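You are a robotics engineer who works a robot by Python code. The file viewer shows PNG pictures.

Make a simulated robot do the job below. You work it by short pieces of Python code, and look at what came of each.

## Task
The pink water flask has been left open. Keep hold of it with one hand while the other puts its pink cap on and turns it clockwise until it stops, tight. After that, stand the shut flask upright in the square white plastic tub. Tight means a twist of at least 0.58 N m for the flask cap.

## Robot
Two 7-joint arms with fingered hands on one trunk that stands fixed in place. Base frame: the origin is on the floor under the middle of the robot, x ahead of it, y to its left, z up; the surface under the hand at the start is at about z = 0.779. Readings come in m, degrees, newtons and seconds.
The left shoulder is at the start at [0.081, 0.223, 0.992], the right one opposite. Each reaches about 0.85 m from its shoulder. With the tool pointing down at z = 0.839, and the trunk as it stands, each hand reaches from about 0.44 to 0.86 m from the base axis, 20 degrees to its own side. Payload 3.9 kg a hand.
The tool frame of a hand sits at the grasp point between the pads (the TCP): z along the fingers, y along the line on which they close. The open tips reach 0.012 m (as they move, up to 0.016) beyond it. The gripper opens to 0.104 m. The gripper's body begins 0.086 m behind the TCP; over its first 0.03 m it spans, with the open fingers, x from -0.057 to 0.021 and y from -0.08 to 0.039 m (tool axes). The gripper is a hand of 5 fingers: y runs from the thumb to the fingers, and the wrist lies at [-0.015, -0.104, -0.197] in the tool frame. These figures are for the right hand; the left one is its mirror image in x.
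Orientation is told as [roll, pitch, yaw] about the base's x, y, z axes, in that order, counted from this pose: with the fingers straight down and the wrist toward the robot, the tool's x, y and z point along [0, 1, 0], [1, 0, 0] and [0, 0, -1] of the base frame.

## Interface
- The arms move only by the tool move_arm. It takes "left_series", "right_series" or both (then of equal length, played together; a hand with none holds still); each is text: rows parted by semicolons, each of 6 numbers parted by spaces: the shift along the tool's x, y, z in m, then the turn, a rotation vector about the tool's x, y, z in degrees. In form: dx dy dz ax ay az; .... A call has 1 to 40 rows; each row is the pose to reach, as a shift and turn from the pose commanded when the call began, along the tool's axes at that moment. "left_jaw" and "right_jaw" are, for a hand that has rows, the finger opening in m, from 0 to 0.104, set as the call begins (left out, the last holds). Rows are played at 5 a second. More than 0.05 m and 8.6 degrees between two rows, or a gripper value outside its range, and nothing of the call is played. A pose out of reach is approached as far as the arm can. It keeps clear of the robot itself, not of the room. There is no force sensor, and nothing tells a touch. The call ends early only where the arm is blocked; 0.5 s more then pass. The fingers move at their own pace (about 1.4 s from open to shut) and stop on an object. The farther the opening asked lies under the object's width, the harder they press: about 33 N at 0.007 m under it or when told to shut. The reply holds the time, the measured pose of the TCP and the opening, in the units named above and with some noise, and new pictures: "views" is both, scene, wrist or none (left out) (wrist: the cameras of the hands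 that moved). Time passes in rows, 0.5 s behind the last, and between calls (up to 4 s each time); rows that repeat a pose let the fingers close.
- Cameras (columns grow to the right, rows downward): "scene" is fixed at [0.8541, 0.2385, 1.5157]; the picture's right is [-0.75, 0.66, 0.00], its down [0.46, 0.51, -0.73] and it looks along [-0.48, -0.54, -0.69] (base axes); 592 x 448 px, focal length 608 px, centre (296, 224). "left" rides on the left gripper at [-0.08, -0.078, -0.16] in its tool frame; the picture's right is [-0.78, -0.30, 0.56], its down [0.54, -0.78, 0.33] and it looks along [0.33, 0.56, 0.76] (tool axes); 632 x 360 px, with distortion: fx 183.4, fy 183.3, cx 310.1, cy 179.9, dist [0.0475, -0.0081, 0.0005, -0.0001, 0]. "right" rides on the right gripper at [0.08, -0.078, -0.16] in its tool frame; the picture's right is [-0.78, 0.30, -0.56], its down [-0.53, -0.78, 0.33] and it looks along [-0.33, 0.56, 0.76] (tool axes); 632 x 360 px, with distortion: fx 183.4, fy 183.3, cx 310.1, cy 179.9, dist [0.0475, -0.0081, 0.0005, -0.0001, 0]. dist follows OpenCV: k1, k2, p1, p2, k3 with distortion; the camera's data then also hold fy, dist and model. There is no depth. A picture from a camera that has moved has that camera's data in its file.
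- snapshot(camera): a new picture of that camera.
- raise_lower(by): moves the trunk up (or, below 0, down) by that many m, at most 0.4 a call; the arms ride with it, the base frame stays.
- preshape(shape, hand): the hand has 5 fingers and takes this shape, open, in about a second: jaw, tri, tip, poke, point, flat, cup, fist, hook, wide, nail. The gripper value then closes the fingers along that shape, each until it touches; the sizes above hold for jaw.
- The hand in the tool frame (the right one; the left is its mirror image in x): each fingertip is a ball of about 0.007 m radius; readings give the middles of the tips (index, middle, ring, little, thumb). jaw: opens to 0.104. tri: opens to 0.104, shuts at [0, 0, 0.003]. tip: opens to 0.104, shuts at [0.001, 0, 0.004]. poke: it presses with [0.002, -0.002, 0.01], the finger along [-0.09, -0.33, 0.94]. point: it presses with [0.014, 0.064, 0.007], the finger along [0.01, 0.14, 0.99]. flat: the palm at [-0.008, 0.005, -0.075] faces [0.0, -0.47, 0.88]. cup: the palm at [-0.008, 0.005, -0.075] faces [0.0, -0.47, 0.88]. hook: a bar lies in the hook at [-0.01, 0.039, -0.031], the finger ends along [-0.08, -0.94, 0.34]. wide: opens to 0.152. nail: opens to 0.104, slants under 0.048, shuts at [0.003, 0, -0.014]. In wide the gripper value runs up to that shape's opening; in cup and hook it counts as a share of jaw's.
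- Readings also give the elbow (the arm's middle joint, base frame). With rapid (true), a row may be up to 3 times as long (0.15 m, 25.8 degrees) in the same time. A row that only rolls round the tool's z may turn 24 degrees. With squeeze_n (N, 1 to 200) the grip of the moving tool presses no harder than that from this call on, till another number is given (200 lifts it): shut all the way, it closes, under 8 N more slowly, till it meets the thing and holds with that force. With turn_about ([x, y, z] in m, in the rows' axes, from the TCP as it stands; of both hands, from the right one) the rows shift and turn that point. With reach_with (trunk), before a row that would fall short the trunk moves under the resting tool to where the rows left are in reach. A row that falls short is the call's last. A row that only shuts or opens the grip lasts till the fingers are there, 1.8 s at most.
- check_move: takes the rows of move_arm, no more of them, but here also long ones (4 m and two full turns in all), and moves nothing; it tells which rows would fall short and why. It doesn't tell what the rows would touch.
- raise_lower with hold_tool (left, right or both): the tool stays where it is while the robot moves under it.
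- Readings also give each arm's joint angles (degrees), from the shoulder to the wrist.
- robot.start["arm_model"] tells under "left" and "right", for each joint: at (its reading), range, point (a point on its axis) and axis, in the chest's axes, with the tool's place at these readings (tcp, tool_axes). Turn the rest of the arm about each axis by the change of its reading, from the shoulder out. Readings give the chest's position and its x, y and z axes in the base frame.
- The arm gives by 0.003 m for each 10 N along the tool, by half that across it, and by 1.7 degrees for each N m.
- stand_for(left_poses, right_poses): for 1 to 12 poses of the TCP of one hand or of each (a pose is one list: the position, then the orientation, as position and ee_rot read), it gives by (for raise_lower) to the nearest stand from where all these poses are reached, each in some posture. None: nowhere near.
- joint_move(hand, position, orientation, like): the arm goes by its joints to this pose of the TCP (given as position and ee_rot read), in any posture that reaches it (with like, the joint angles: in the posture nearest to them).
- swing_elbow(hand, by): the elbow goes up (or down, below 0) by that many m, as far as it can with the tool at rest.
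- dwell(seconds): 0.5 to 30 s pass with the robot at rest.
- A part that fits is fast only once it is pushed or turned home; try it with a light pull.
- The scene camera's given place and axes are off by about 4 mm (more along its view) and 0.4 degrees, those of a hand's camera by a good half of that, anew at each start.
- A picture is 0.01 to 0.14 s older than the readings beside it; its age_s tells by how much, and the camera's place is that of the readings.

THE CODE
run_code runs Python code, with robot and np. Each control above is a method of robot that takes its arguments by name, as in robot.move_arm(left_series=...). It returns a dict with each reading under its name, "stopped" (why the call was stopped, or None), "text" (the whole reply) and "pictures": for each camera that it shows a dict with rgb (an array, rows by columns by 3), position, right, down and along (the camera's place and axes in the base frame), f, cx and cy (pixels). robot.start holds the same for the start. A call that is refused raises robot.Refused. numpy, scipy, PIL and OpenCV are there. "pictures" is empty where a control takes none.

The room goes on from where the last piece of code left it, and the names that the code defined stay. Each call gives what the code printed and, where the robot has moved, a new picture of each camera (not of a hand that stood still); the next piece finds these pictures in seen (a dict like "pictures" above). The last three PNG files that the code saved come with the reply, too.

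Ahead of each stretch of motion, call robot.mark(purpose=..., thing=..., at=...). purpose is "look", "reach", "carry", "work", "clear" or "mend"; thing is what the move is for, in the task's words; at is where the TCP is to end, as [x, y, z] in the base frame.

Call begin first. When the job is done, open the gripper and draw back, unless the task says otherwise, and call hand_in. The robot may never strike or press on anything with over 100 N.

Request:
begin()

```text
The code runs in /workdir/runs/start0.
time_s: 0.0
left_position: [0.4361, -0.0122, 1.0783]
left_ee_rot: [0.2, 0.0, 0.1]
left_grip_width: 0.1037
left_shape: jaw
left_fingertips: [[-0.0054, 0.0578, 0.0024], [0.0115, 0.0591, 0.004], [0.0281, 0.0593, -0.0005], [0.0435, 0.0572, -0.0196], [0.0002, -0.0587, 0.0014]]
left_joint angles: [131.0, 12.3, -63.6, 99.8, 83.3, -115.2, 83.7]
left_elbow: [0.3669, 0.275, 1.145]
right_position: [0.393, -0.4038, 1.0861]
right_ee_rot: [0.0, 0.2, 0.0]
right_grip_width: 0.1034
right_shape: jaw
right_fingertips: [[0.0054, 0.0588, 0.002], [-0.0109, 0.0595, 0.0041], [-0.0281, 0.06, 0.0001], [-0.0436, 0.0572, -0.0198], [-0.0006, -0.0592, 0.0026]]
right_joint angles: [121.2, 75.5, -45.4, 107.0, 92.6, -115.3, 30.1]
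right_elbow: [0.1684, -0.5398, 1.0332]
trunk travel left (down, up): [-0.125, 0.266]
chest position: [0.0434, -0.0018, 1.0019]
chest axes: [[0.9681, 0.0009, -0.2505], [-0.0004, 1.0, 0.0019], [0.2505, -0.0018, 0.9681]]
at 0 s; pictures: scene, right, left
```

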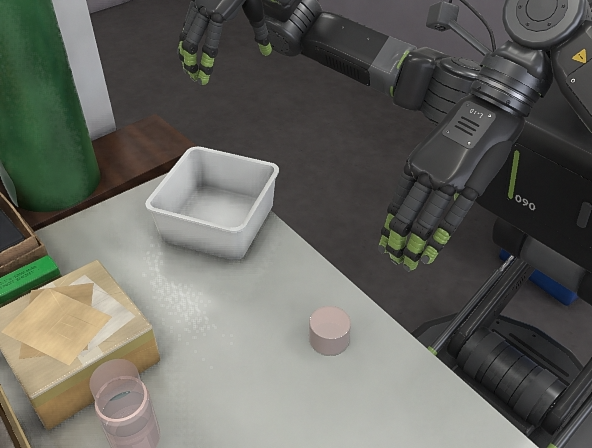

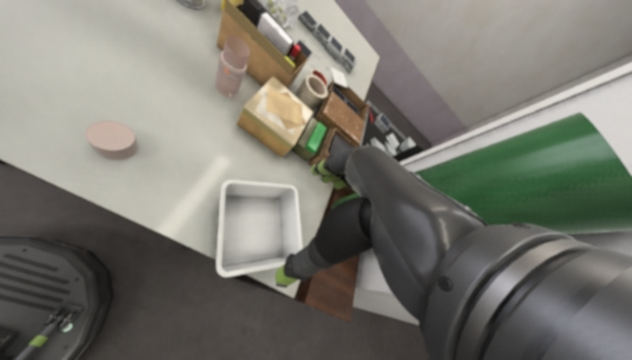

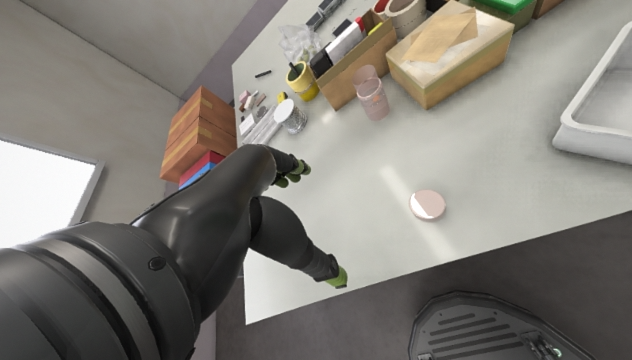

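```python
import numpy as np, cv2, json
from PIL import Image
S=robot.start
print(S.keys())
for k,p in S['pictures'].items():
    print(k,{a:(b if a!='rgb' else b.shape) for a,b in p.items()})
print(S['arm_model'])
def save(im,name,box=None,sc=3):
    if box: im=im[box[1]:box[3],box[0]:box[2]]
    im=cv2.resize(im,None,fx=sc,fy=sc,interpolation=cv2.INTER_CUBIC)
    Image.fromarray(im).save(name)
save(S['pictures']['scene']['rgb'],'a.png',sc=2.5)
save(S['pictures']['left']['rgb'],'b.png',(250,0,632,260),4)
save(S['pictures']['right']['rgb'],'c.png',(60,0,420,300),4)
```

```text
dict_keys(['stopped', 'text', 'time_s', 'left_position', 'left_ee_rot', 'left_grip_width', 'left_shape', 'left_fingertips', 'left_joint angles', 'left_elbow', 'right_position', 'right_ee_rot', 'right_grip_width', 'right_shape', 'right_fingertips', 'right_joint angles', 'right_elbow', 'trunk travel left (down, up)', 'chest position', 'chest axes', 'pictures', 'arm_model'])
scene {'position': array([0.8541, 0.2385, 1.5157]), 'right': array([-0.7475,  0.6643,  0.    ]), 'down': array([ 0.4569,  0.5141, -0.7259]), 'along': array([-0.4822, -0.5426, -0.6878]), 'f': 608.4, 'cx': 296.0, 'cy': 224.0, 'age_s': 0.03, 'rgb': (448, 592, 3)}
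right {'position': array([ 0.3143, -0.323 ,  1.2458]), 'right': array([ 0.2982, -0.7763,  0.5555]), 'down': array([-0.7754, -0.5363, -0.3333]), 'along': array([ 0.5567, -0.3313, -0.7618]), 'f': 183.4, 'cx': 310.1, 'cy': 179.9, 'fy': 183.3, 'dist': array([ 0.0475, -0.0081,  0.0005, -0.0001,  0.    ]), 'model': 'radial', 'age_s': 0.038, 'rgb': (360, 632, 3)}
left {'position': array([ 0.3583, -0.0923,  1.2382]), 'right': array([-0.2956, -0.7757, -0.5576]), 'down': array([-0.7767,  0.535 , -0.3323]), 'along': array([ 0.5561,  0.3349, -0.7606]), 'f': 183.4, 'cx': 310.1, 'cy': 179.9, 'fy': 183.3, 'dist': array([ 0.0475, -0.0081,  0.0005, -0.0001,  0.    ]), 'model': 'radial', 'age_s': 0.034, 'rgb': (360, 632, 3)}
{'left': {'at': [131.0, 12.32, -63.62, 99.83, 83.29, -115.23, 83.69], 'range': [[-66.0, 170.0], [-23.0, 147.0], [-147.0, 147.0], [2.0, 144.0], [-164.0, 164.0], [-115.0, 115.0], [-172.0, 172.0]], 'point': [[0.0382, 0.1555, 0.0], [0.0382, 0.225, -0.0001], [0.1106, 0.246, 0.063], [0.2765, 0.2776, 0.2194], [0.2641, 0.192, 0.2671], [0.2082, 0.0073, 0.3382], [0.2513, 0.0072, 0.304]], 'axis': [[-0.0005, -1.0, 0.0019], [-0.6574, 0.0017, 0.7535], [-0.7363, -0.2142, -0.6419], [0.6602, -0.4355, -0.612], [0.272, 0.8981, -0.3457], [-0.6182, -0.1123, -0.778], [-0.7831, 0.0019, 0.6219]], 'slides': [False, False, False, False, False, False, False], 'tcp': [0.3588, -0.0082, 0.1735], 'tool_axes': [[0.0, 1.0, -0.003], [0.968, 0.0007, 0.2511], [0.2511, -0.0029, -0.968]]}, 'right': {'at': [121.2, 75.53, -45.35, 107.05, 92.56, -115.34, 30.06], 'range': [[-66.0, 170.0], [-23.0, 147.0], [-147.0, 147.0], [2.0, 144.0], [-164.0, 164.0], [-115.0, 115.0], [-172.0, 172.0]], 'point': [[0.038, -0.1516, 0.0006], [0.038, -0.2211, 0.0007], [0.0589, -0.3163, 0.0136], [0.1123, -0.5347, 0.063], [0.1323, -0.5081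, 0.156], [0.1634, -0.4145, 0.3364], [0.2065, -0.4146, 0.3022]], 'axis': [[-0.0005, -1.0, 0.0019], [0.5195, -0.0018, -0.8544], [0.213, -0.9681, 0.1316], [-0.9511, -0.1747, 0.2546], [0.1513, 0.4554, 0.8774], [0.3115, -0.8643, 0.3949], [0.7831, -0.0019, -0.6219]], 'slides': [False, False, False, False, False, False, False], 'tcp': [0.314, -0.4, 0.1717], 'tool_axes': [[0.0, 1.0, -0.0031], [0.968, 0.0008, 0.2511], [0.2511, -0.003, -0.9679]]}}
at 0 s; pictures: a.png, b.png, c.png
```

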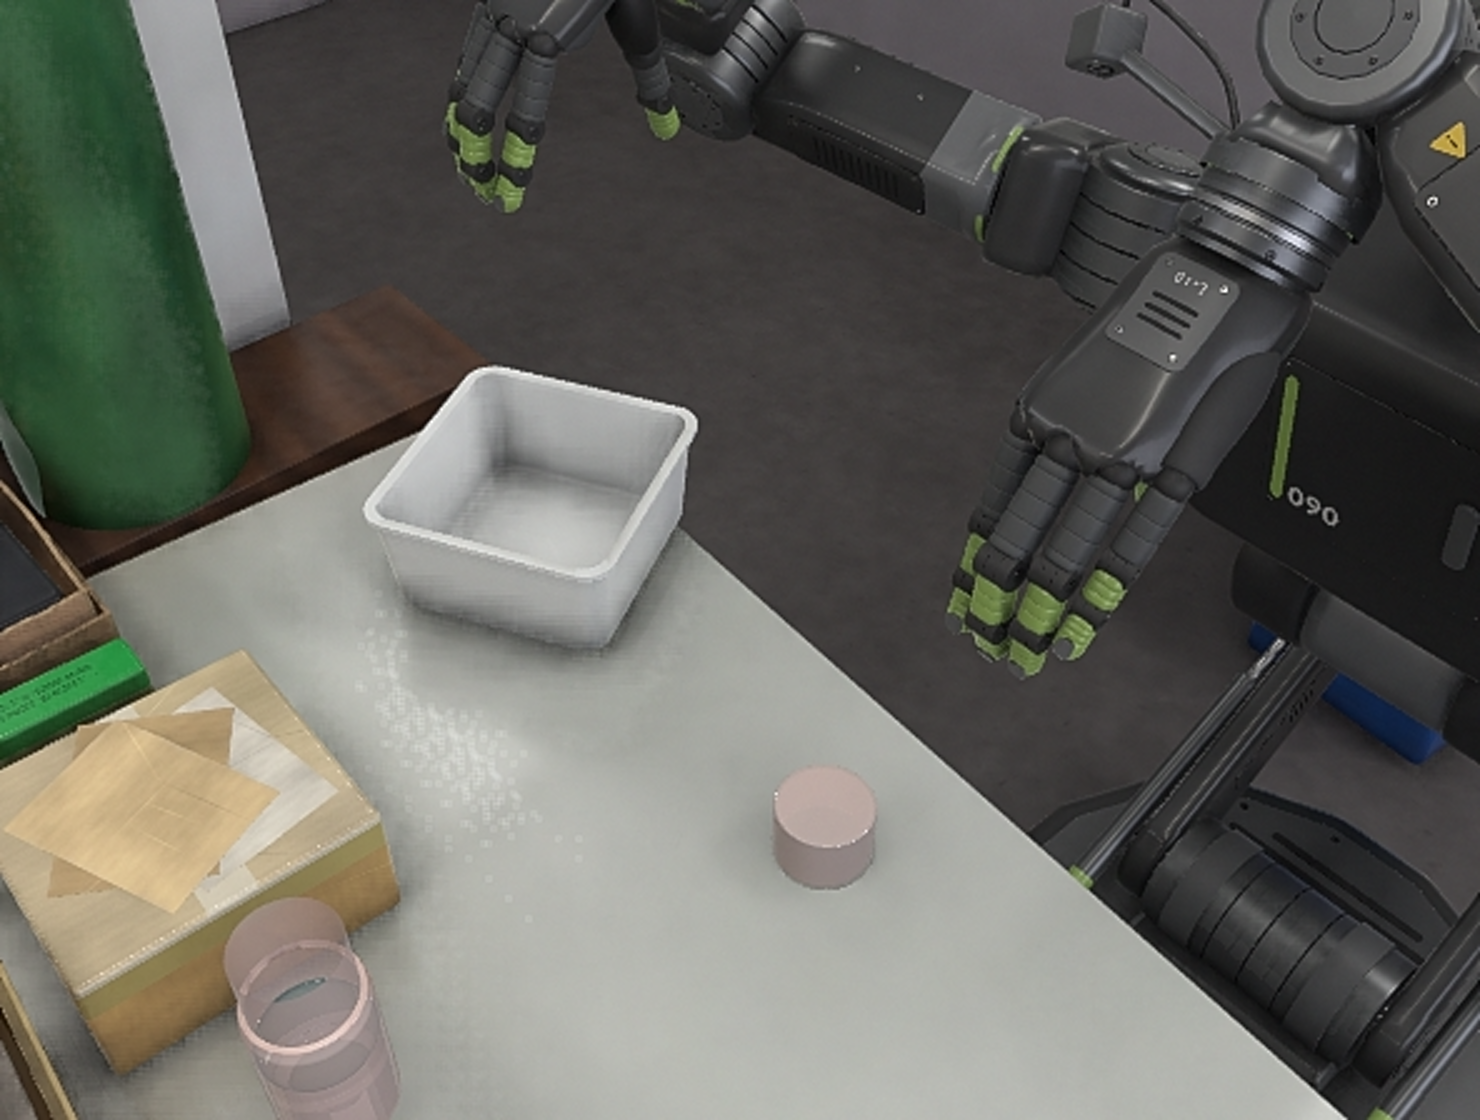

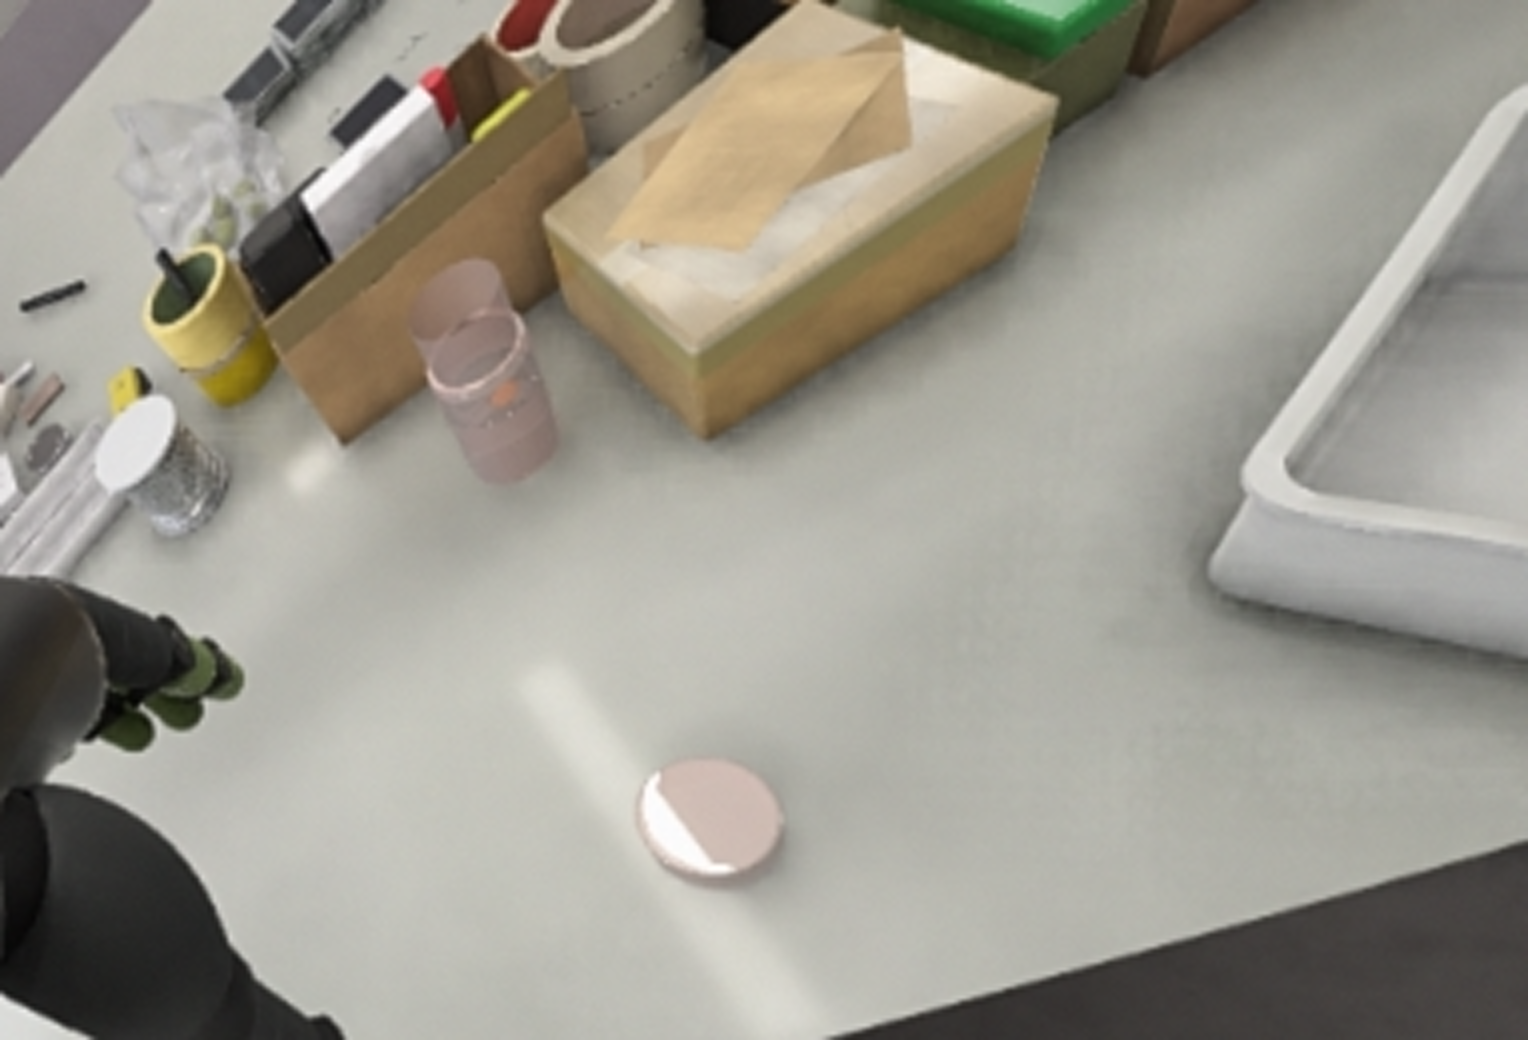

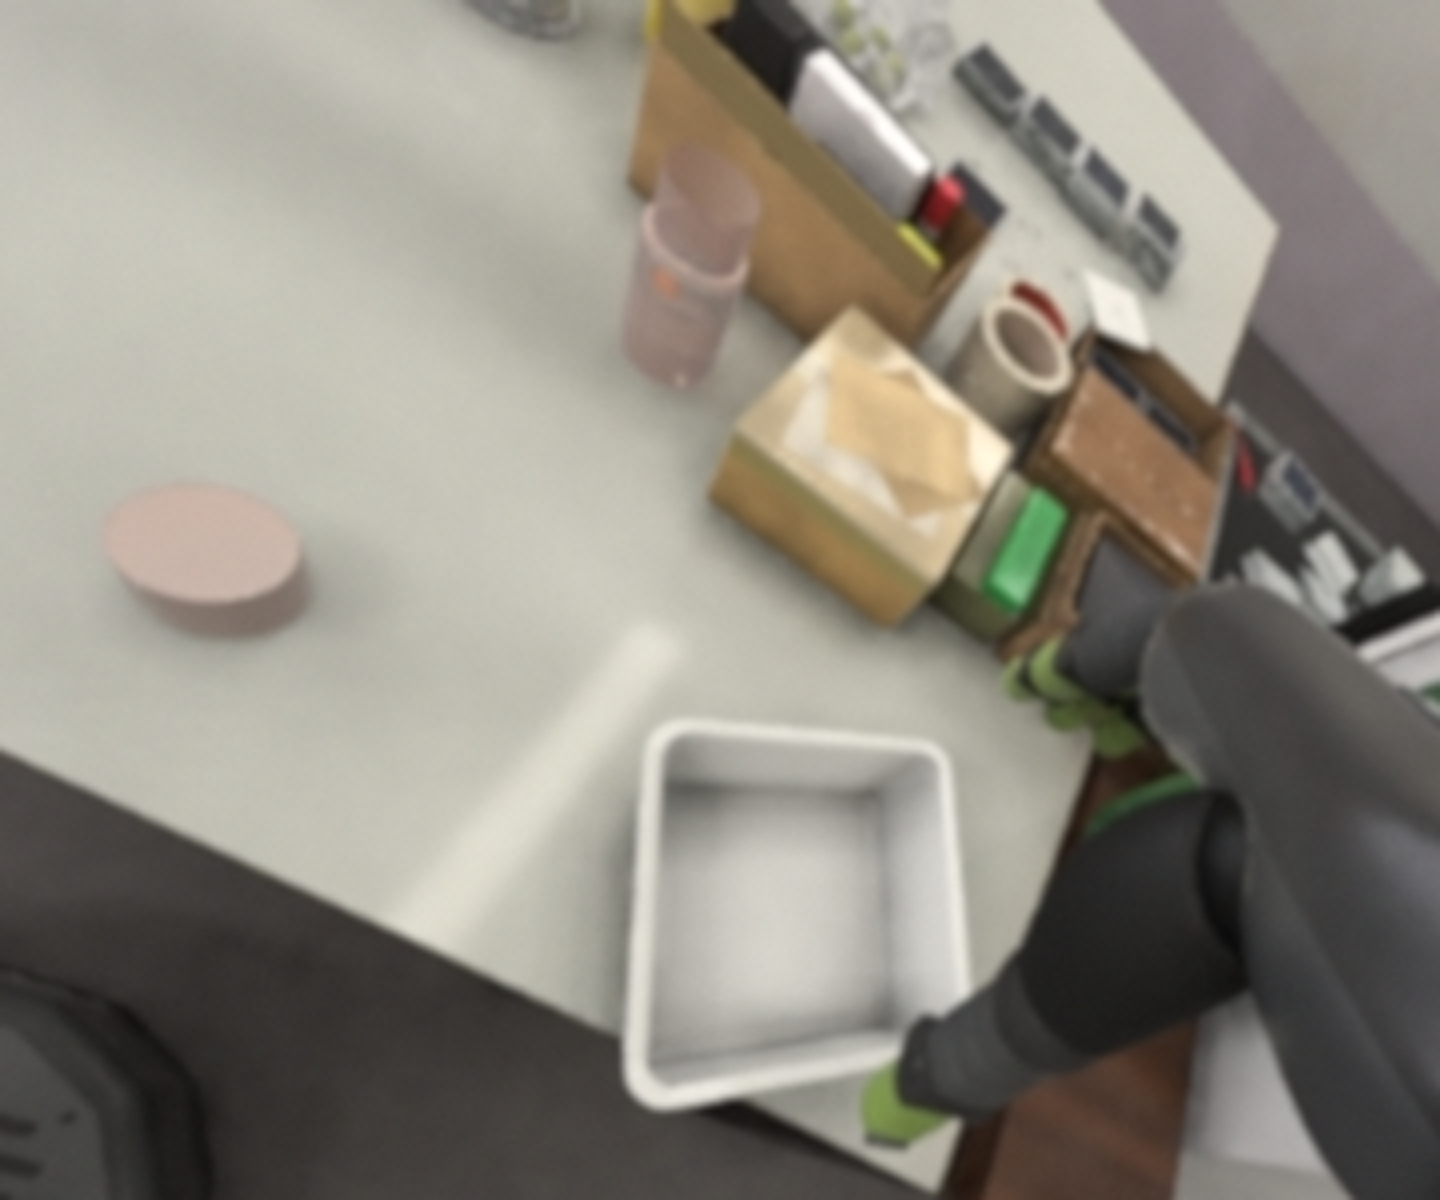

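```python
from scipy.spatial.transform import Rotation as Rot
from scipy.optimize import least_squares
def Kof(c): return np.array([[c['f'],0,c['cx']],[0,c.get('fy',c['f']),c['cy']],[0,0,1.]])
def Rof(c): return np.array([c['right'],c['down'],c['along']])
def ray(c,uv):
    d=np.array(c.get('dist',np.zeros(5)),float)
    n=cv2.undistortPointsIter(np.array([[uv]],float),Kof(c),d,None,None,(3,50,1e-9))[0,0]
    v=Rof(c).T@np.array([n[0],n[1],1]); return v/np.linalg.norm(v)
def proj(c,P):
    P=np.atleast_2d(np.array(P,float)); Q=(P-c['position'])@Rof(c).T
    d=np.array(c.get('dist',np.zeros(5)),float)
    return cv2.projectPoints(Q,np.zeros(3),np.zeros(3),Kof(c),d)[0][:,0]
def onz(c,uv,z):
    v=ray(c,uv); return c['position']+v*(z-c['position'][2])/v[2]
def tri(obs):
    A=np.zeros((3,3));b=np.zeros(3)
    for c,uv in obs:
        v=ray(c,uv);M=np.eye(3)-np.outer(v,v);A+=M;b+=M@c['position']
    P=np.linalg.solve(A,b)
    return P,[np.round(proj(c,P)[0]-uv,1) for c,uv in obs]
def zoom(c,box,sc,name,curves=(),grid=10,gamma=1):
    im=c['rgb'][box[1]:box[3],box[0]:box[2]]
    if gamma!=1: im=(255*(im/255.)**gamma).astype(np.uint8)
    im=cv2.resize(im,None,fx=sc,fy=sc,interpolation=cv2.INTER_CUBIC).copy()
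    if grid:
        for u in range((box[0]//grid+1)*grid,box[2],grid):
            x=int((u-box[0]+.5)*sc); cv2.line(im,(x,0),(x,8),(255,255,0),1); cv2.putText(im,str(u),(x-12,20),0,0.4,(255,255,0),1)
        for v in range((box[1]//grid+1)*grid,box[3],grid):
            y=int((v-box[1]+.5)*sc); cv2.line(im,(0,y),(8,y),(255,255,0),1); cv2.putText(im,str(v),(10,y+4),0,0.4,(255,255,0),1)
    for P,col in curves:
        uv=(proj(c,P)-np.array(box[:2])+.5)*sc
        for p in uv:
            if abs(p).max()<1e4: cv2.circle(im,(int(p[0]),int(p[1])),1,col,-1)
    if name: Image.fromarray(im).save(name)
    return im
def circ(x,y,z,r,n=60):
    t=np.linspace(0,2*np.pi,n,endpoint=False); return np.c_[x+r*np.cos(t),y+r*np.sin(t),np.full(n,z)]
P0=S['pictures']; sc0,l0,r0=P0['scene'],P0['left'],P0['right']
zoom(sc0,(70,348,180,448),10,'a.png')
zoom(l0,(335,50,405,130),12,'b.png')
zoom(r0,(200,25,270,105),12,'c.png')
print('cap top',tri([(sc0,(329.5,322.5)),(l0,(427.2,203.5)),(r0,(110.3,135.2))]))
```

```text
cap top (array([ 0.46029272, -0.12325891,  0.81907838]), [array([ 4.5, -0.2]), array([-0.8, -1.3]), array([3.9, 0.9])])
at 0 s; pictures: a.png, b.png, c.png
```

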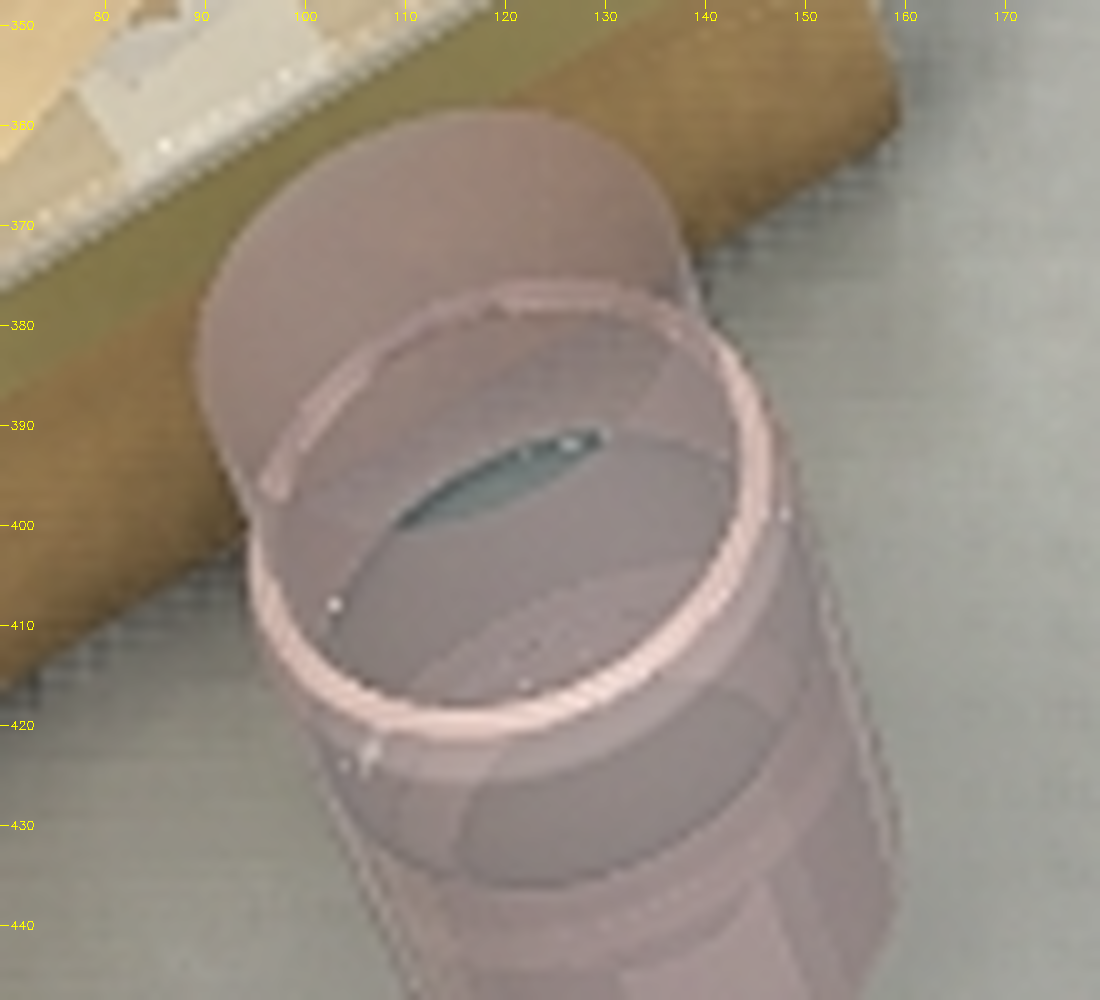

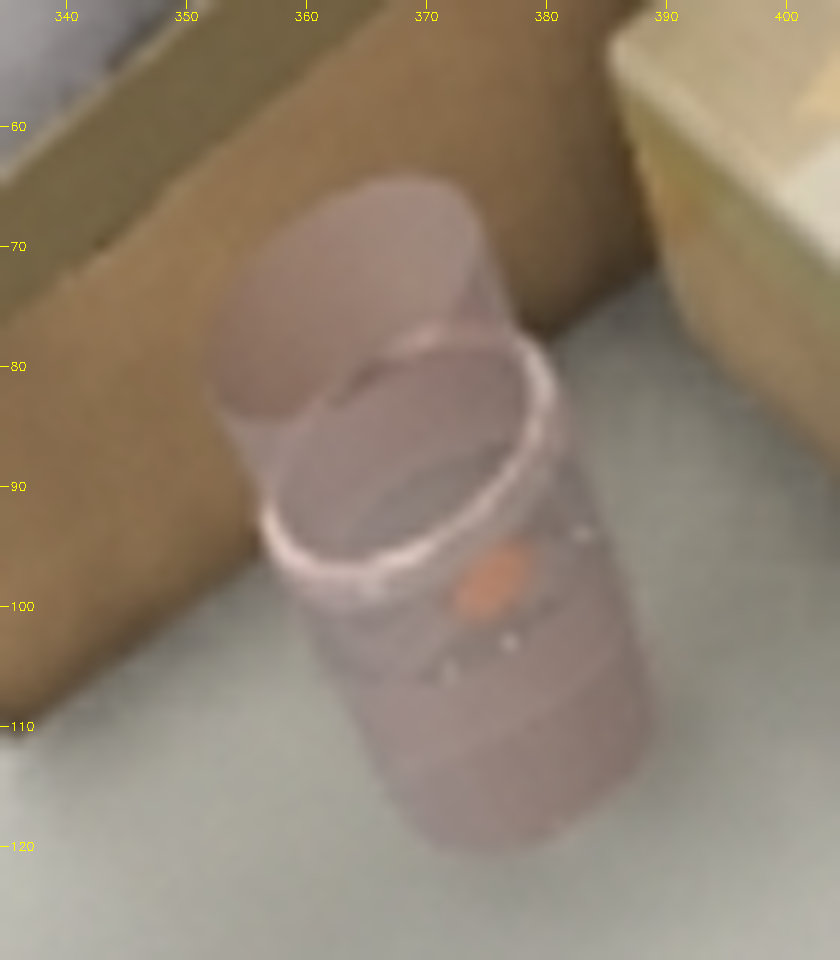

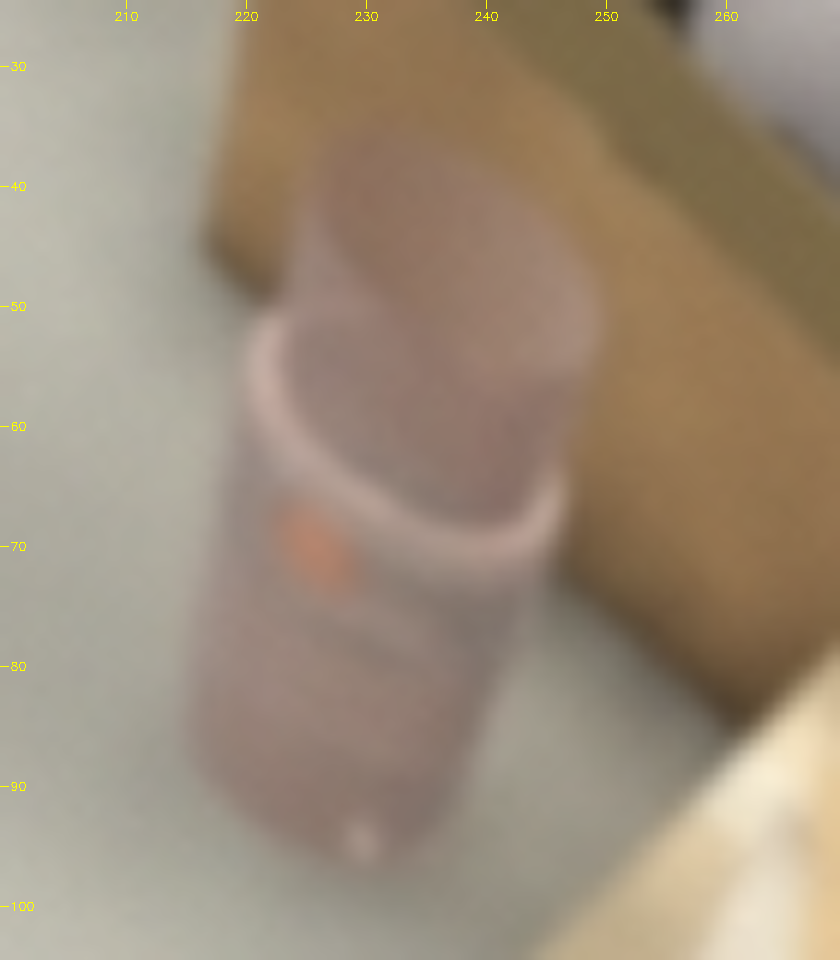

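```python
print('ring',tri([(sc0,(120.5,398.3)),(l0,(368.4,87.2)),(r0,(233.3,59.5))]))
print('mouth',tri([(sc0,(113.8,380.5)),(l0,(363,74.2)),(r0,(237.4,45.8))]))
print('ring l+r',tri([(l0,(368.4,87.2)),(r0,(233.3,59.5))]))
print('ring l+s',tri([(sc0,(120.5,398.3)),(l0,(368.4,87.2))]))
print('mouth l+s',tri([(sc0,(113.8,380.5)),(l0,(363,74.2))]))
print('cap l+s',tri([(sc0,(329.5,322.5)),(l0,(427.2,203.5))]))
print('box corner bottom',tri([(sc0,(159.3,359.5)),(l0,(426.5,109)),(r0,(237.2,123.5))]))
for c,uv in [(sc0,(159.3,359.5)),(l0,(426.5,109)),(r0,(237.2,123.5))]: print(onz(c,uv,.779))
zoom(sc0,(295,295,365,365),12,'a.png')
zoom(l0,(395,175,460,235),12,'b.png')
zoom(sc0,(135,135,295,275),7,'c.png')
```

```text
ring (array([ 0.75493187, -0.1723222 ,  0.88175183]), [array([4.4, 1. ]), array([-0.8, -0.3]), array([2.2, 0.9])])
mouth (array([ 0.75567284, -0.17252986,  0.92079704]), [array([3.6, 0.7]), array([-0.8,  0.4]), array([2.3, 0.7])])
ring l+r (array([ 0.74289503, -0.17132123,  0.88986161]), [array([0.1, 0.1]), array([ 0.1, -0.1])])
ring l+s (array([ 0.7571933 , -0.17601554,  0.87903806]), [array([1.5, 1.3]), array([ 0.4, -1. ])])
mouth l+s (array([ 0.75788185, -0.17568256,  0.9193144 ]), [array([0.7, 0.7]), array([ 0.2, -0.6])])
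cap l+s (array([ 0.460787  , -0.12656787,  0.81349048]), [array([2.5, 1. ]), array([ 1. , -1.7])])
box corner bottom (array([ 0.66907922, -0.25408098,  0.78517236]), [array([2.9, 0.9]), array([-0.6, -0.8]), array([1.1, 0.5])])
[ 0.66982089 -0.2622159   0.779     ]
[ 0.67035366 -0.25578431  0.779     ]
[ 0.6731727  -0.25012999  0.779     ]
at 0 s; pictures: a.png, b.png, c.png
```

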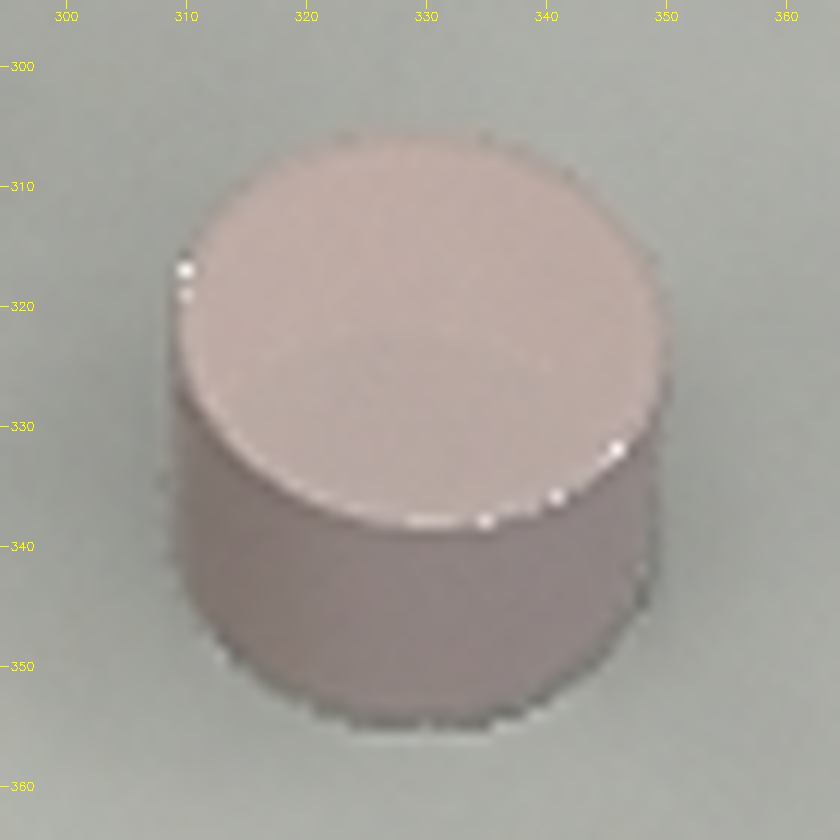

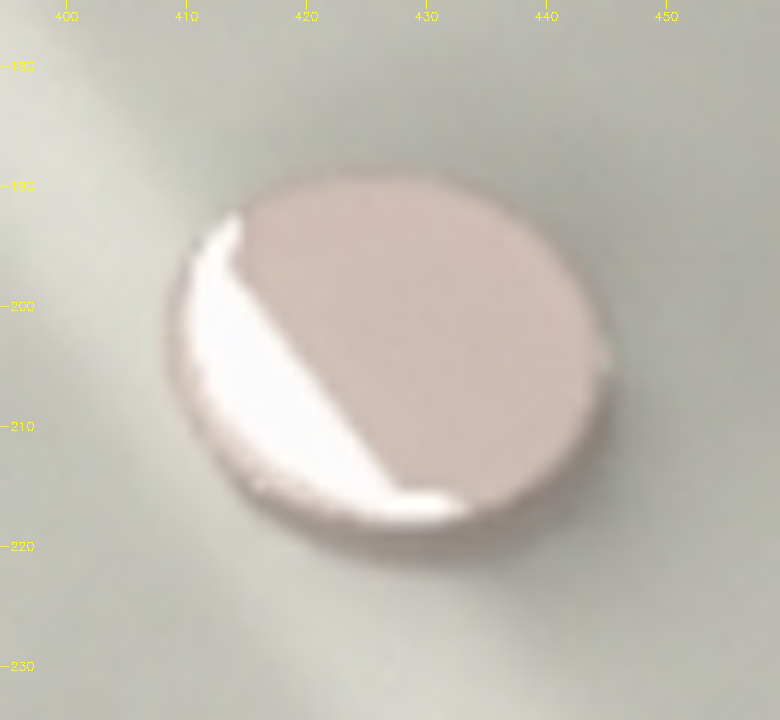

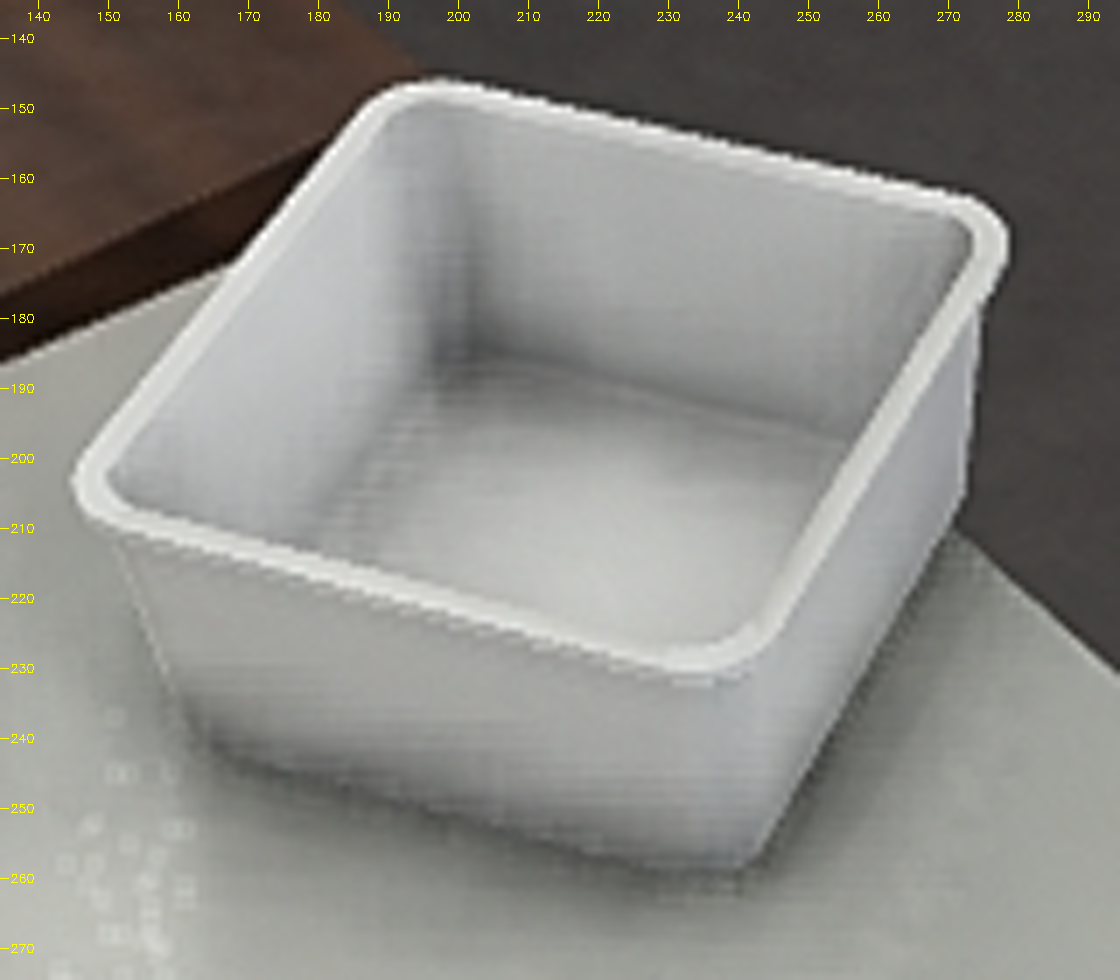

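```python
def ortho(c,z,x0=0.28,x1=1.0,y0=-0.65,y1=0.25,res=0.001):
    xs=np.arange(x1,x0,-res); ys=np.arange(y1,y0,-res)
    X,Y=np.meshgrid(xs,ys,indexing='ij')
    P=np.c_[X.ravel(),Y.ravel(),np.full(X.size,z)]
    Q=(P-c['position'])@Rof(c).T
    xn=Q[:,0]/Q[:,2]; yn=Q[:,1]/Q[:,2]; r2=xn*xn+yn*yn
    d=c.get('dist',np.zeros(5)); k=1+d[0]*r2+d[1]*r2*r2
    u=c['f']*xn*k+c['cx']; v=c['f']*yn*k+c['cy']
    u[(Q[:,2]<0)|(r2>5)]=-99
    im=cv2.remap(c['rgb'],u.reshape(X.shape).astype('f'),v.reshape(X.shape).astype('f'),cv2.INTER_CUBIC)
    for x in np.arange(0.3,x1,0.1):
        i=int(round((x1-x)/res)); cv2.line(im,(0,i),(im.shape[1],i),(255,255,0),1); cv2.putText(im,'%.1f'%x,(0,i-2),0,.4,(255,0,0),1)
    for y in np.arange(-0.6,y1,0.1):
        i=int(round((y1-y)/res)); cv2.line(im,(i,0),(i,im.shape[0]),(255,255,0),1); cv2.putText(im,'%.1f'%y,(i+2,12),0,.4,(255,0,0),1)
    return im
Image.fromarray(ortho(l0,.779)).save('a.png');Image.fromarray(ortho(r0,.779)).save('b.png');Image.fromarray(ortho(sc0,.779)).save('c.png')
print([m for m in dir(robot) if not m.startswith('_')])
```

```text
['Refused', 'start']
at 0 s; pictures: a.png, b.png, c.png
```

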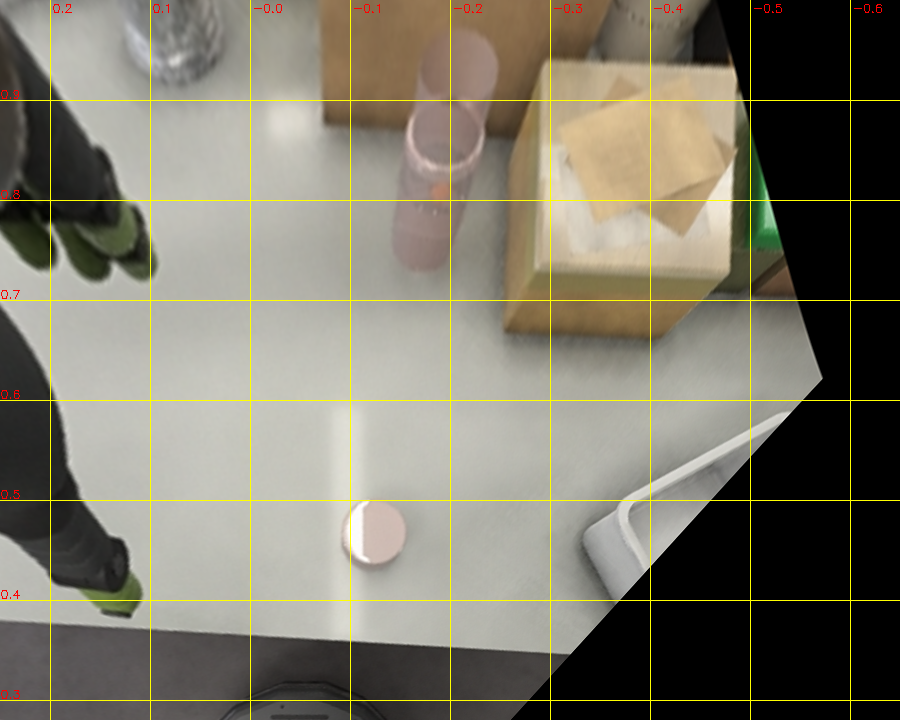

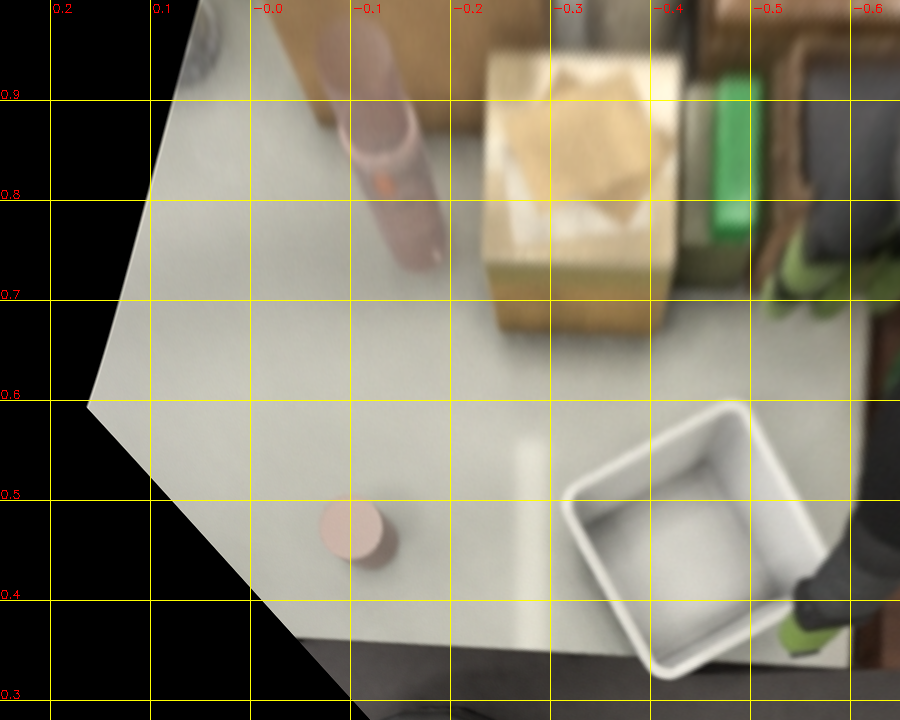

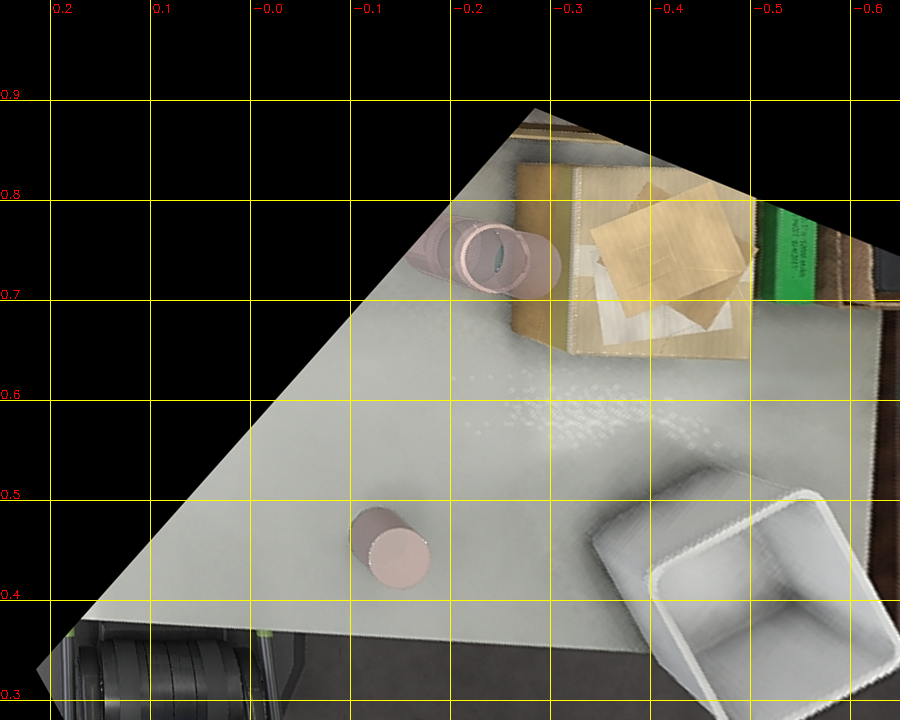

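```python
AM=S['arm_model']
R0=np.array([[0,1,0],[1,0,0],[0,0,-1.]]).T
def eul2R(e): return Rot.from_euler('xyz',e,degrees=True).as_matrix()@R0
def R2eul(R): return Rot.from_matrix(R@R0.T).as_euler('xyz',degrees=True)
def chest(st): return np.array(st['chest position']),np.array(st['chest axes']).T
def fk(h,q,ch,full=False):
    m=AM[h]; R=np.eye(3); t=np.zeros(3); pts=[]
    for i in range(7):
        a=np.array(m['axis'][i]);a=a/np.linalg.norm(a); p=np.array(m['point'][i])
        pts.append(R@p+t)
        Ri=Rot.from_rotvec(a*np.radians(q[i]-m['at'][i])).as_matrix()
        t=R@(p-Ri@p)+t; R=R@Ri
    p=R@np.array(m['tcp'])+t; Rt=R@np.array(m['tool_axes']).T
    c,C=ch
    if full: return c+C@p,C@Rt,np.array([c+C@x for x in pts])
    return c+C@p,C@Rt
ch0=chest(S)
for h in('left','right'):
    p,R,pts=fk(h,S[h+'_joint angles'],ch0,True); print(p,R2eul(R)); print(pts.round(3))
def ik(h,p,R,ch,q0,w=0.0005,margin=2):
    rg=np.array(AM[h]['range']); lo,hi=rg[:,0]+margin,rg[:,1]-margin
    q0=np.clip(np.array(q0,float),lo+.01,hi-.01)
    def f(q):
        pp,RR=fk(h,q,ch)
        return np.r_[(pp-p)*10,Rot.from_matrix(RR@R.T).as_rotvec()*2,w*np.radians(q-q0)*10]
    s=least_squares(f,q0,bounds=(lo,hi),x_scale=30,max_nfev=60)
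    r=s.fun; return s.x,np.linalg.norm(r[:3])/10,np.degrees(np.linalg.norm(r[3:6])/2)
def side(yaw,tilt):  # left hand, thumb up
    z=np.array([np.cos(np.radians(yaw))*np.cos(np.radians(tilt)),np.sin(np.radians(yaw))*np.cos(np.radians(tilt)),-np.sin(np.radians(tilt))])
    y=np.array([-np.sin(np.radians(yaw)),np.cos(np.radians(yaw)),0])
    return np.c_[np.cross(y,z),y,z]
for pos in [(0.757,-0.172,0.845),(0.6,-0.1,0.845),(0.58,-0.02,0.845)]:
  for yaw in(-30,-45,-60,-75):
    for tilt in(15,25):
        q,e,a=ik('left',np.array(pos),side(yaw,tilt),ch0,[60,20,-40,60,0,0,0])
        print(pos,yaw,tilt,q.round(0),round(e,4),round(a,1),fk('left',q,ch0,True)[2][3].round(3))
```

```text
[ 0.4341798  -0.01025257  1.08008571] [-0.1066201  -0.02030423  0.04723869]
[[0.08  0.154 0.993]
 [0.08  0.223 0.993]
 [0.166 0.244 1.036]
 [0.366 0.276 1.146]
 [0.366 0.19  1.195]
 [0.33  0.005 1.277]
 [0.363 0.005 1.233]]
[ 0.3908324  -0.40157945  1.08861902] [0.01589582 0.0052105  0.08213494]
[[ 0.08  -0.153  0.993]
 [ 0.08  -0.223  0.993]
 [ 0.104 -0.318  1.   ]
 [ 0.168 -0.536  1.034]
 [ 0.211 -0.51   1.119]
 [ 0.286 -0.417  1.286]
 [ 0.32  -0.417  1.242]]
(0.757, -0.172, 0.845) -30 15 [ 88. -21. -83.  39.  -9. -67. 170.] 0.0012 0.3 [0.367 0.087 0.909]
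(0.757, -0.172, 0.845) -30 25 [ 95. -21. -90.  39.  11. -68. 162.] 0.0034 0.9 [0.375 0.087 0.943]
(0.757, -0.172, 0.845) -45 15 [ 67. -21. -38.  53. -37. -46. 136.] 0.0 0.0 [0.329 0.094 0.821]
(0.757, -0.172, 0.845) -45 25 [ 72. -21. -41.  51. -25. -55. 125.] 0.0 0.0 [0.344 0.094 0.846]
(0.757, -0.172, 0.845) -60 15 [ 63. -21. -23.  57. -14. -32.  99.] 0.0 0.0 [0.32  0.098 0.806]
(0.757, -0.172, 0.845) -60 25 [ 68. -21. -25.  55. -11. -43.  94.] 0.0 0.0 [0.334 0.098 0.826]
(0.757, -0.172, 0.845) -75 15 [ 67. -18. -17.  51.  26. -30.  58.] 0.0 0.0 [0.338 0.115 0.82 ]
(0.757, -0.172, 0.845) -75 25 [ 70. -19. -17.  51.  17. -39.  61.] 0.0 0.0 [0.346 0.11  0.837]
(0.6, -0.1, 0.845) -30 15 [ 36. -21. -43.  97. -58. -71. 125.] 0.0 0.0 [0.205 0.093 0.718]
(0.6, -0.1, 0.845) -30 25 [ 43. -21. -44.  96. -49. -83. 117.] 0.0 0.0 [0.236 0.093 0.735]
(0.6, -0.1, 0.845) -45 15 [ 30. -21. -33. 104. -39. -56. 104.] 0.0 0.0 [0.179 0.096 0.707]
(0.6, -0.1, 0.845) -45 25 [ 37. -21. -34. 104. -36. -70.  98.] 0.0 0.0 [0.209 0.095 0.719]
(0.6, -0.1, 0.845) -60 15 [ 30. -21. -23. 107. -11. -51.  77.] 0.0 0.0 [0.18  0.098 0.706]
(0.6, -0.1, 0.845) -60 25 [ 35. -21. -25. 107. -14. -64.  76.] 0.0 0.0 [0.206 0.098 0.717]
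(0.6, -0.1, 0.845) -75 15 [ 37. -12. -20. 105.  16. -54.  65.] 0.0 0.0 [0.218 0.147 0.705]
(0.6, -0.1, 0.845) -75 25 [ 40. -16. -19. 105.  10. -66.  61.] 0.0 0.0 [0.233 0.128 0.718]
(0.58, -0.02, 0.845) -30 15 [ 24. -21. -33. 113. -54. -61. 109.] 0.0 0.0 [0.145 0.096 0.697]
(0.58, -0.02, 0.845) -30 25 [ 30. -21. -34. 113. -50. -76. 101.] 0.0 0.0 [0.178 0.095 0.707]
(0.58, -0.02, 0.845) -45 15 [ 22. -21. -23. 118. -27. -54.  85.] 0.0 0.0 [0.137 0.098 0.694]
(0.58, -0.02, 0.845) -45 25 [ 28. -21. -24. 118. -29. -68.  81.] 0.0 0.0 [0.168 0.098 0.702]
(0.58, -0.02, 0.845) -60 15 [ 24. -21. -12. 119.   2. -57.  61.] 0.0 0.0 [0.153 0.102 0.696]
(0.58, -0.02, 0.845) -60 25 [ 31. -17. -16. 119.  -4. -70.  65.] 0.0 0.0 [0.186 0.121 0.699]
(0.58, -0.02, 0.845) -75 15 [ 34.  -1. -15. 115.  27. -58.  65.] 0.0 0.0 [0.206 0.213 0.69 ]
(0.58, -0.02, 0.845) -75 25 [ 38.  -3. -16. 115.  21. -70.  63.] 0.0 0.0 [0.228 0.201 0.701]
at 0 s; pictures: none, as the robot has not moved
```

```python
cmd={h:(np.array(S[h+'_position']),eul2R(S[h+'_ee_rot'])) for h in('left','right')}
def rows(h,poses,base=None):
    p0,Rb=base or cmd[h]; out=[]
    for p,R in poses:
        d=Rb.T@(np.array(p)-p0); a=np.degrees(Rot.from_matrix(Rb.T@R).as_rotvec())
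        out.append(' '.join('%.5f'%x for x in d)+' '+' '.join('%.3f'%x for x in a))
    return '; '.join(out)
def top(yaw): return eul2R([0,0,yaw])
Rs=side(-55,22); F=np.array([0.757,-0.172,0.848])
r=robot.check_move(left_series=rows('left',[(F-0.09*Rs[:,2]+[0,0,.02],Rs),(F,Rs),((0.58,-0.08,0.848),Rs)]))
print(r['text'])
for pos in [(0.46,-0.122,0.80),(0.757,-0.172,0.90),(0.65,-0.13,0.90),(0.58,-0.1,0.90),(0.52,-0.1,0.90),(0.44,-0.43,0.91),(0.44,-0.43,1.03)]:
    out=[]
    for sgn in(1,-1):
        q=np.array(S['right_joint angles'])
        q,e,a=ik('right',np.array(pos),top(30),ch0,q)
        y=30
        while abs(y)<260:
            q2,e,a=ik('right',np.array(pos),top(y),ch0,q,w=0.002)
            if e>0.001 or a>0.5: break
            q=q2;y+=sgn*10
        out.append((y-sgn*10,q.round(0)))
    print(pos,out)
```

```text
every row is in reach
left fingertips at the last pose, as now bent (base frame): [[0.63, -0.051, 0.854], [0.627, -0.046, 0.837], [0.623, -0.037, 0.823], [0.607, -0.02, 0.816], [0.532, -0.115, 0.849]]
(0.46, -0.122, 0.8) [(240, array([ 118.,   17., -107.,   93.,  111., -113., -167.])), (-110, array([ 144.,   -1., -142.,   96.,  132.,  -84.,  170.]))]
(0.757, -0.172, 0.9) [(50, array([111.,   9., -57.,  13.,  85., -78., -48.])), (-50, array([111.,   3., -76.,  30.,  45., -92.,  72.]))]
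(0.65, -0.13, 0.9) [(110, array([ 109.,    8.,  -58.,   19.,   99., -108.,  -90.])), (-100, array([ 124.,   -6., -123.,   33.,  101., -113.,  127.]))]
(0.58, -0.1, 0.9) [(150, array([ 119.,    9., -107.,   36.,  143., -113., -116.])), (-120, array([ 134.,   -7., -138.,   48.,  131., -113.,  154.]))]
(0.52, -0.1, 0.9) [(210, array([ 136.,    1., -133.,   60.,  146., -113., -169.])), (-130, array([ 143.,   -4., -141.,   67.,  144., -107.,  170.]))]
(0.44, -0.43, 0.91) [(140, array([ 149.,   57., -140.,   72.,  142., -113., -131.])), (-130, array([ 157.,   50., -145.,   97.,  106., -113.,  157.]))]
(0.44, -0.43, 1.03) [(100, array([ 156.,   63., -124.,   66.,  144., -113.,  -85.])), (-60, array([ 167.,   68., -119.,  110.,   81., -113.,   86.]))]
at 0 s; pictures: scene
```

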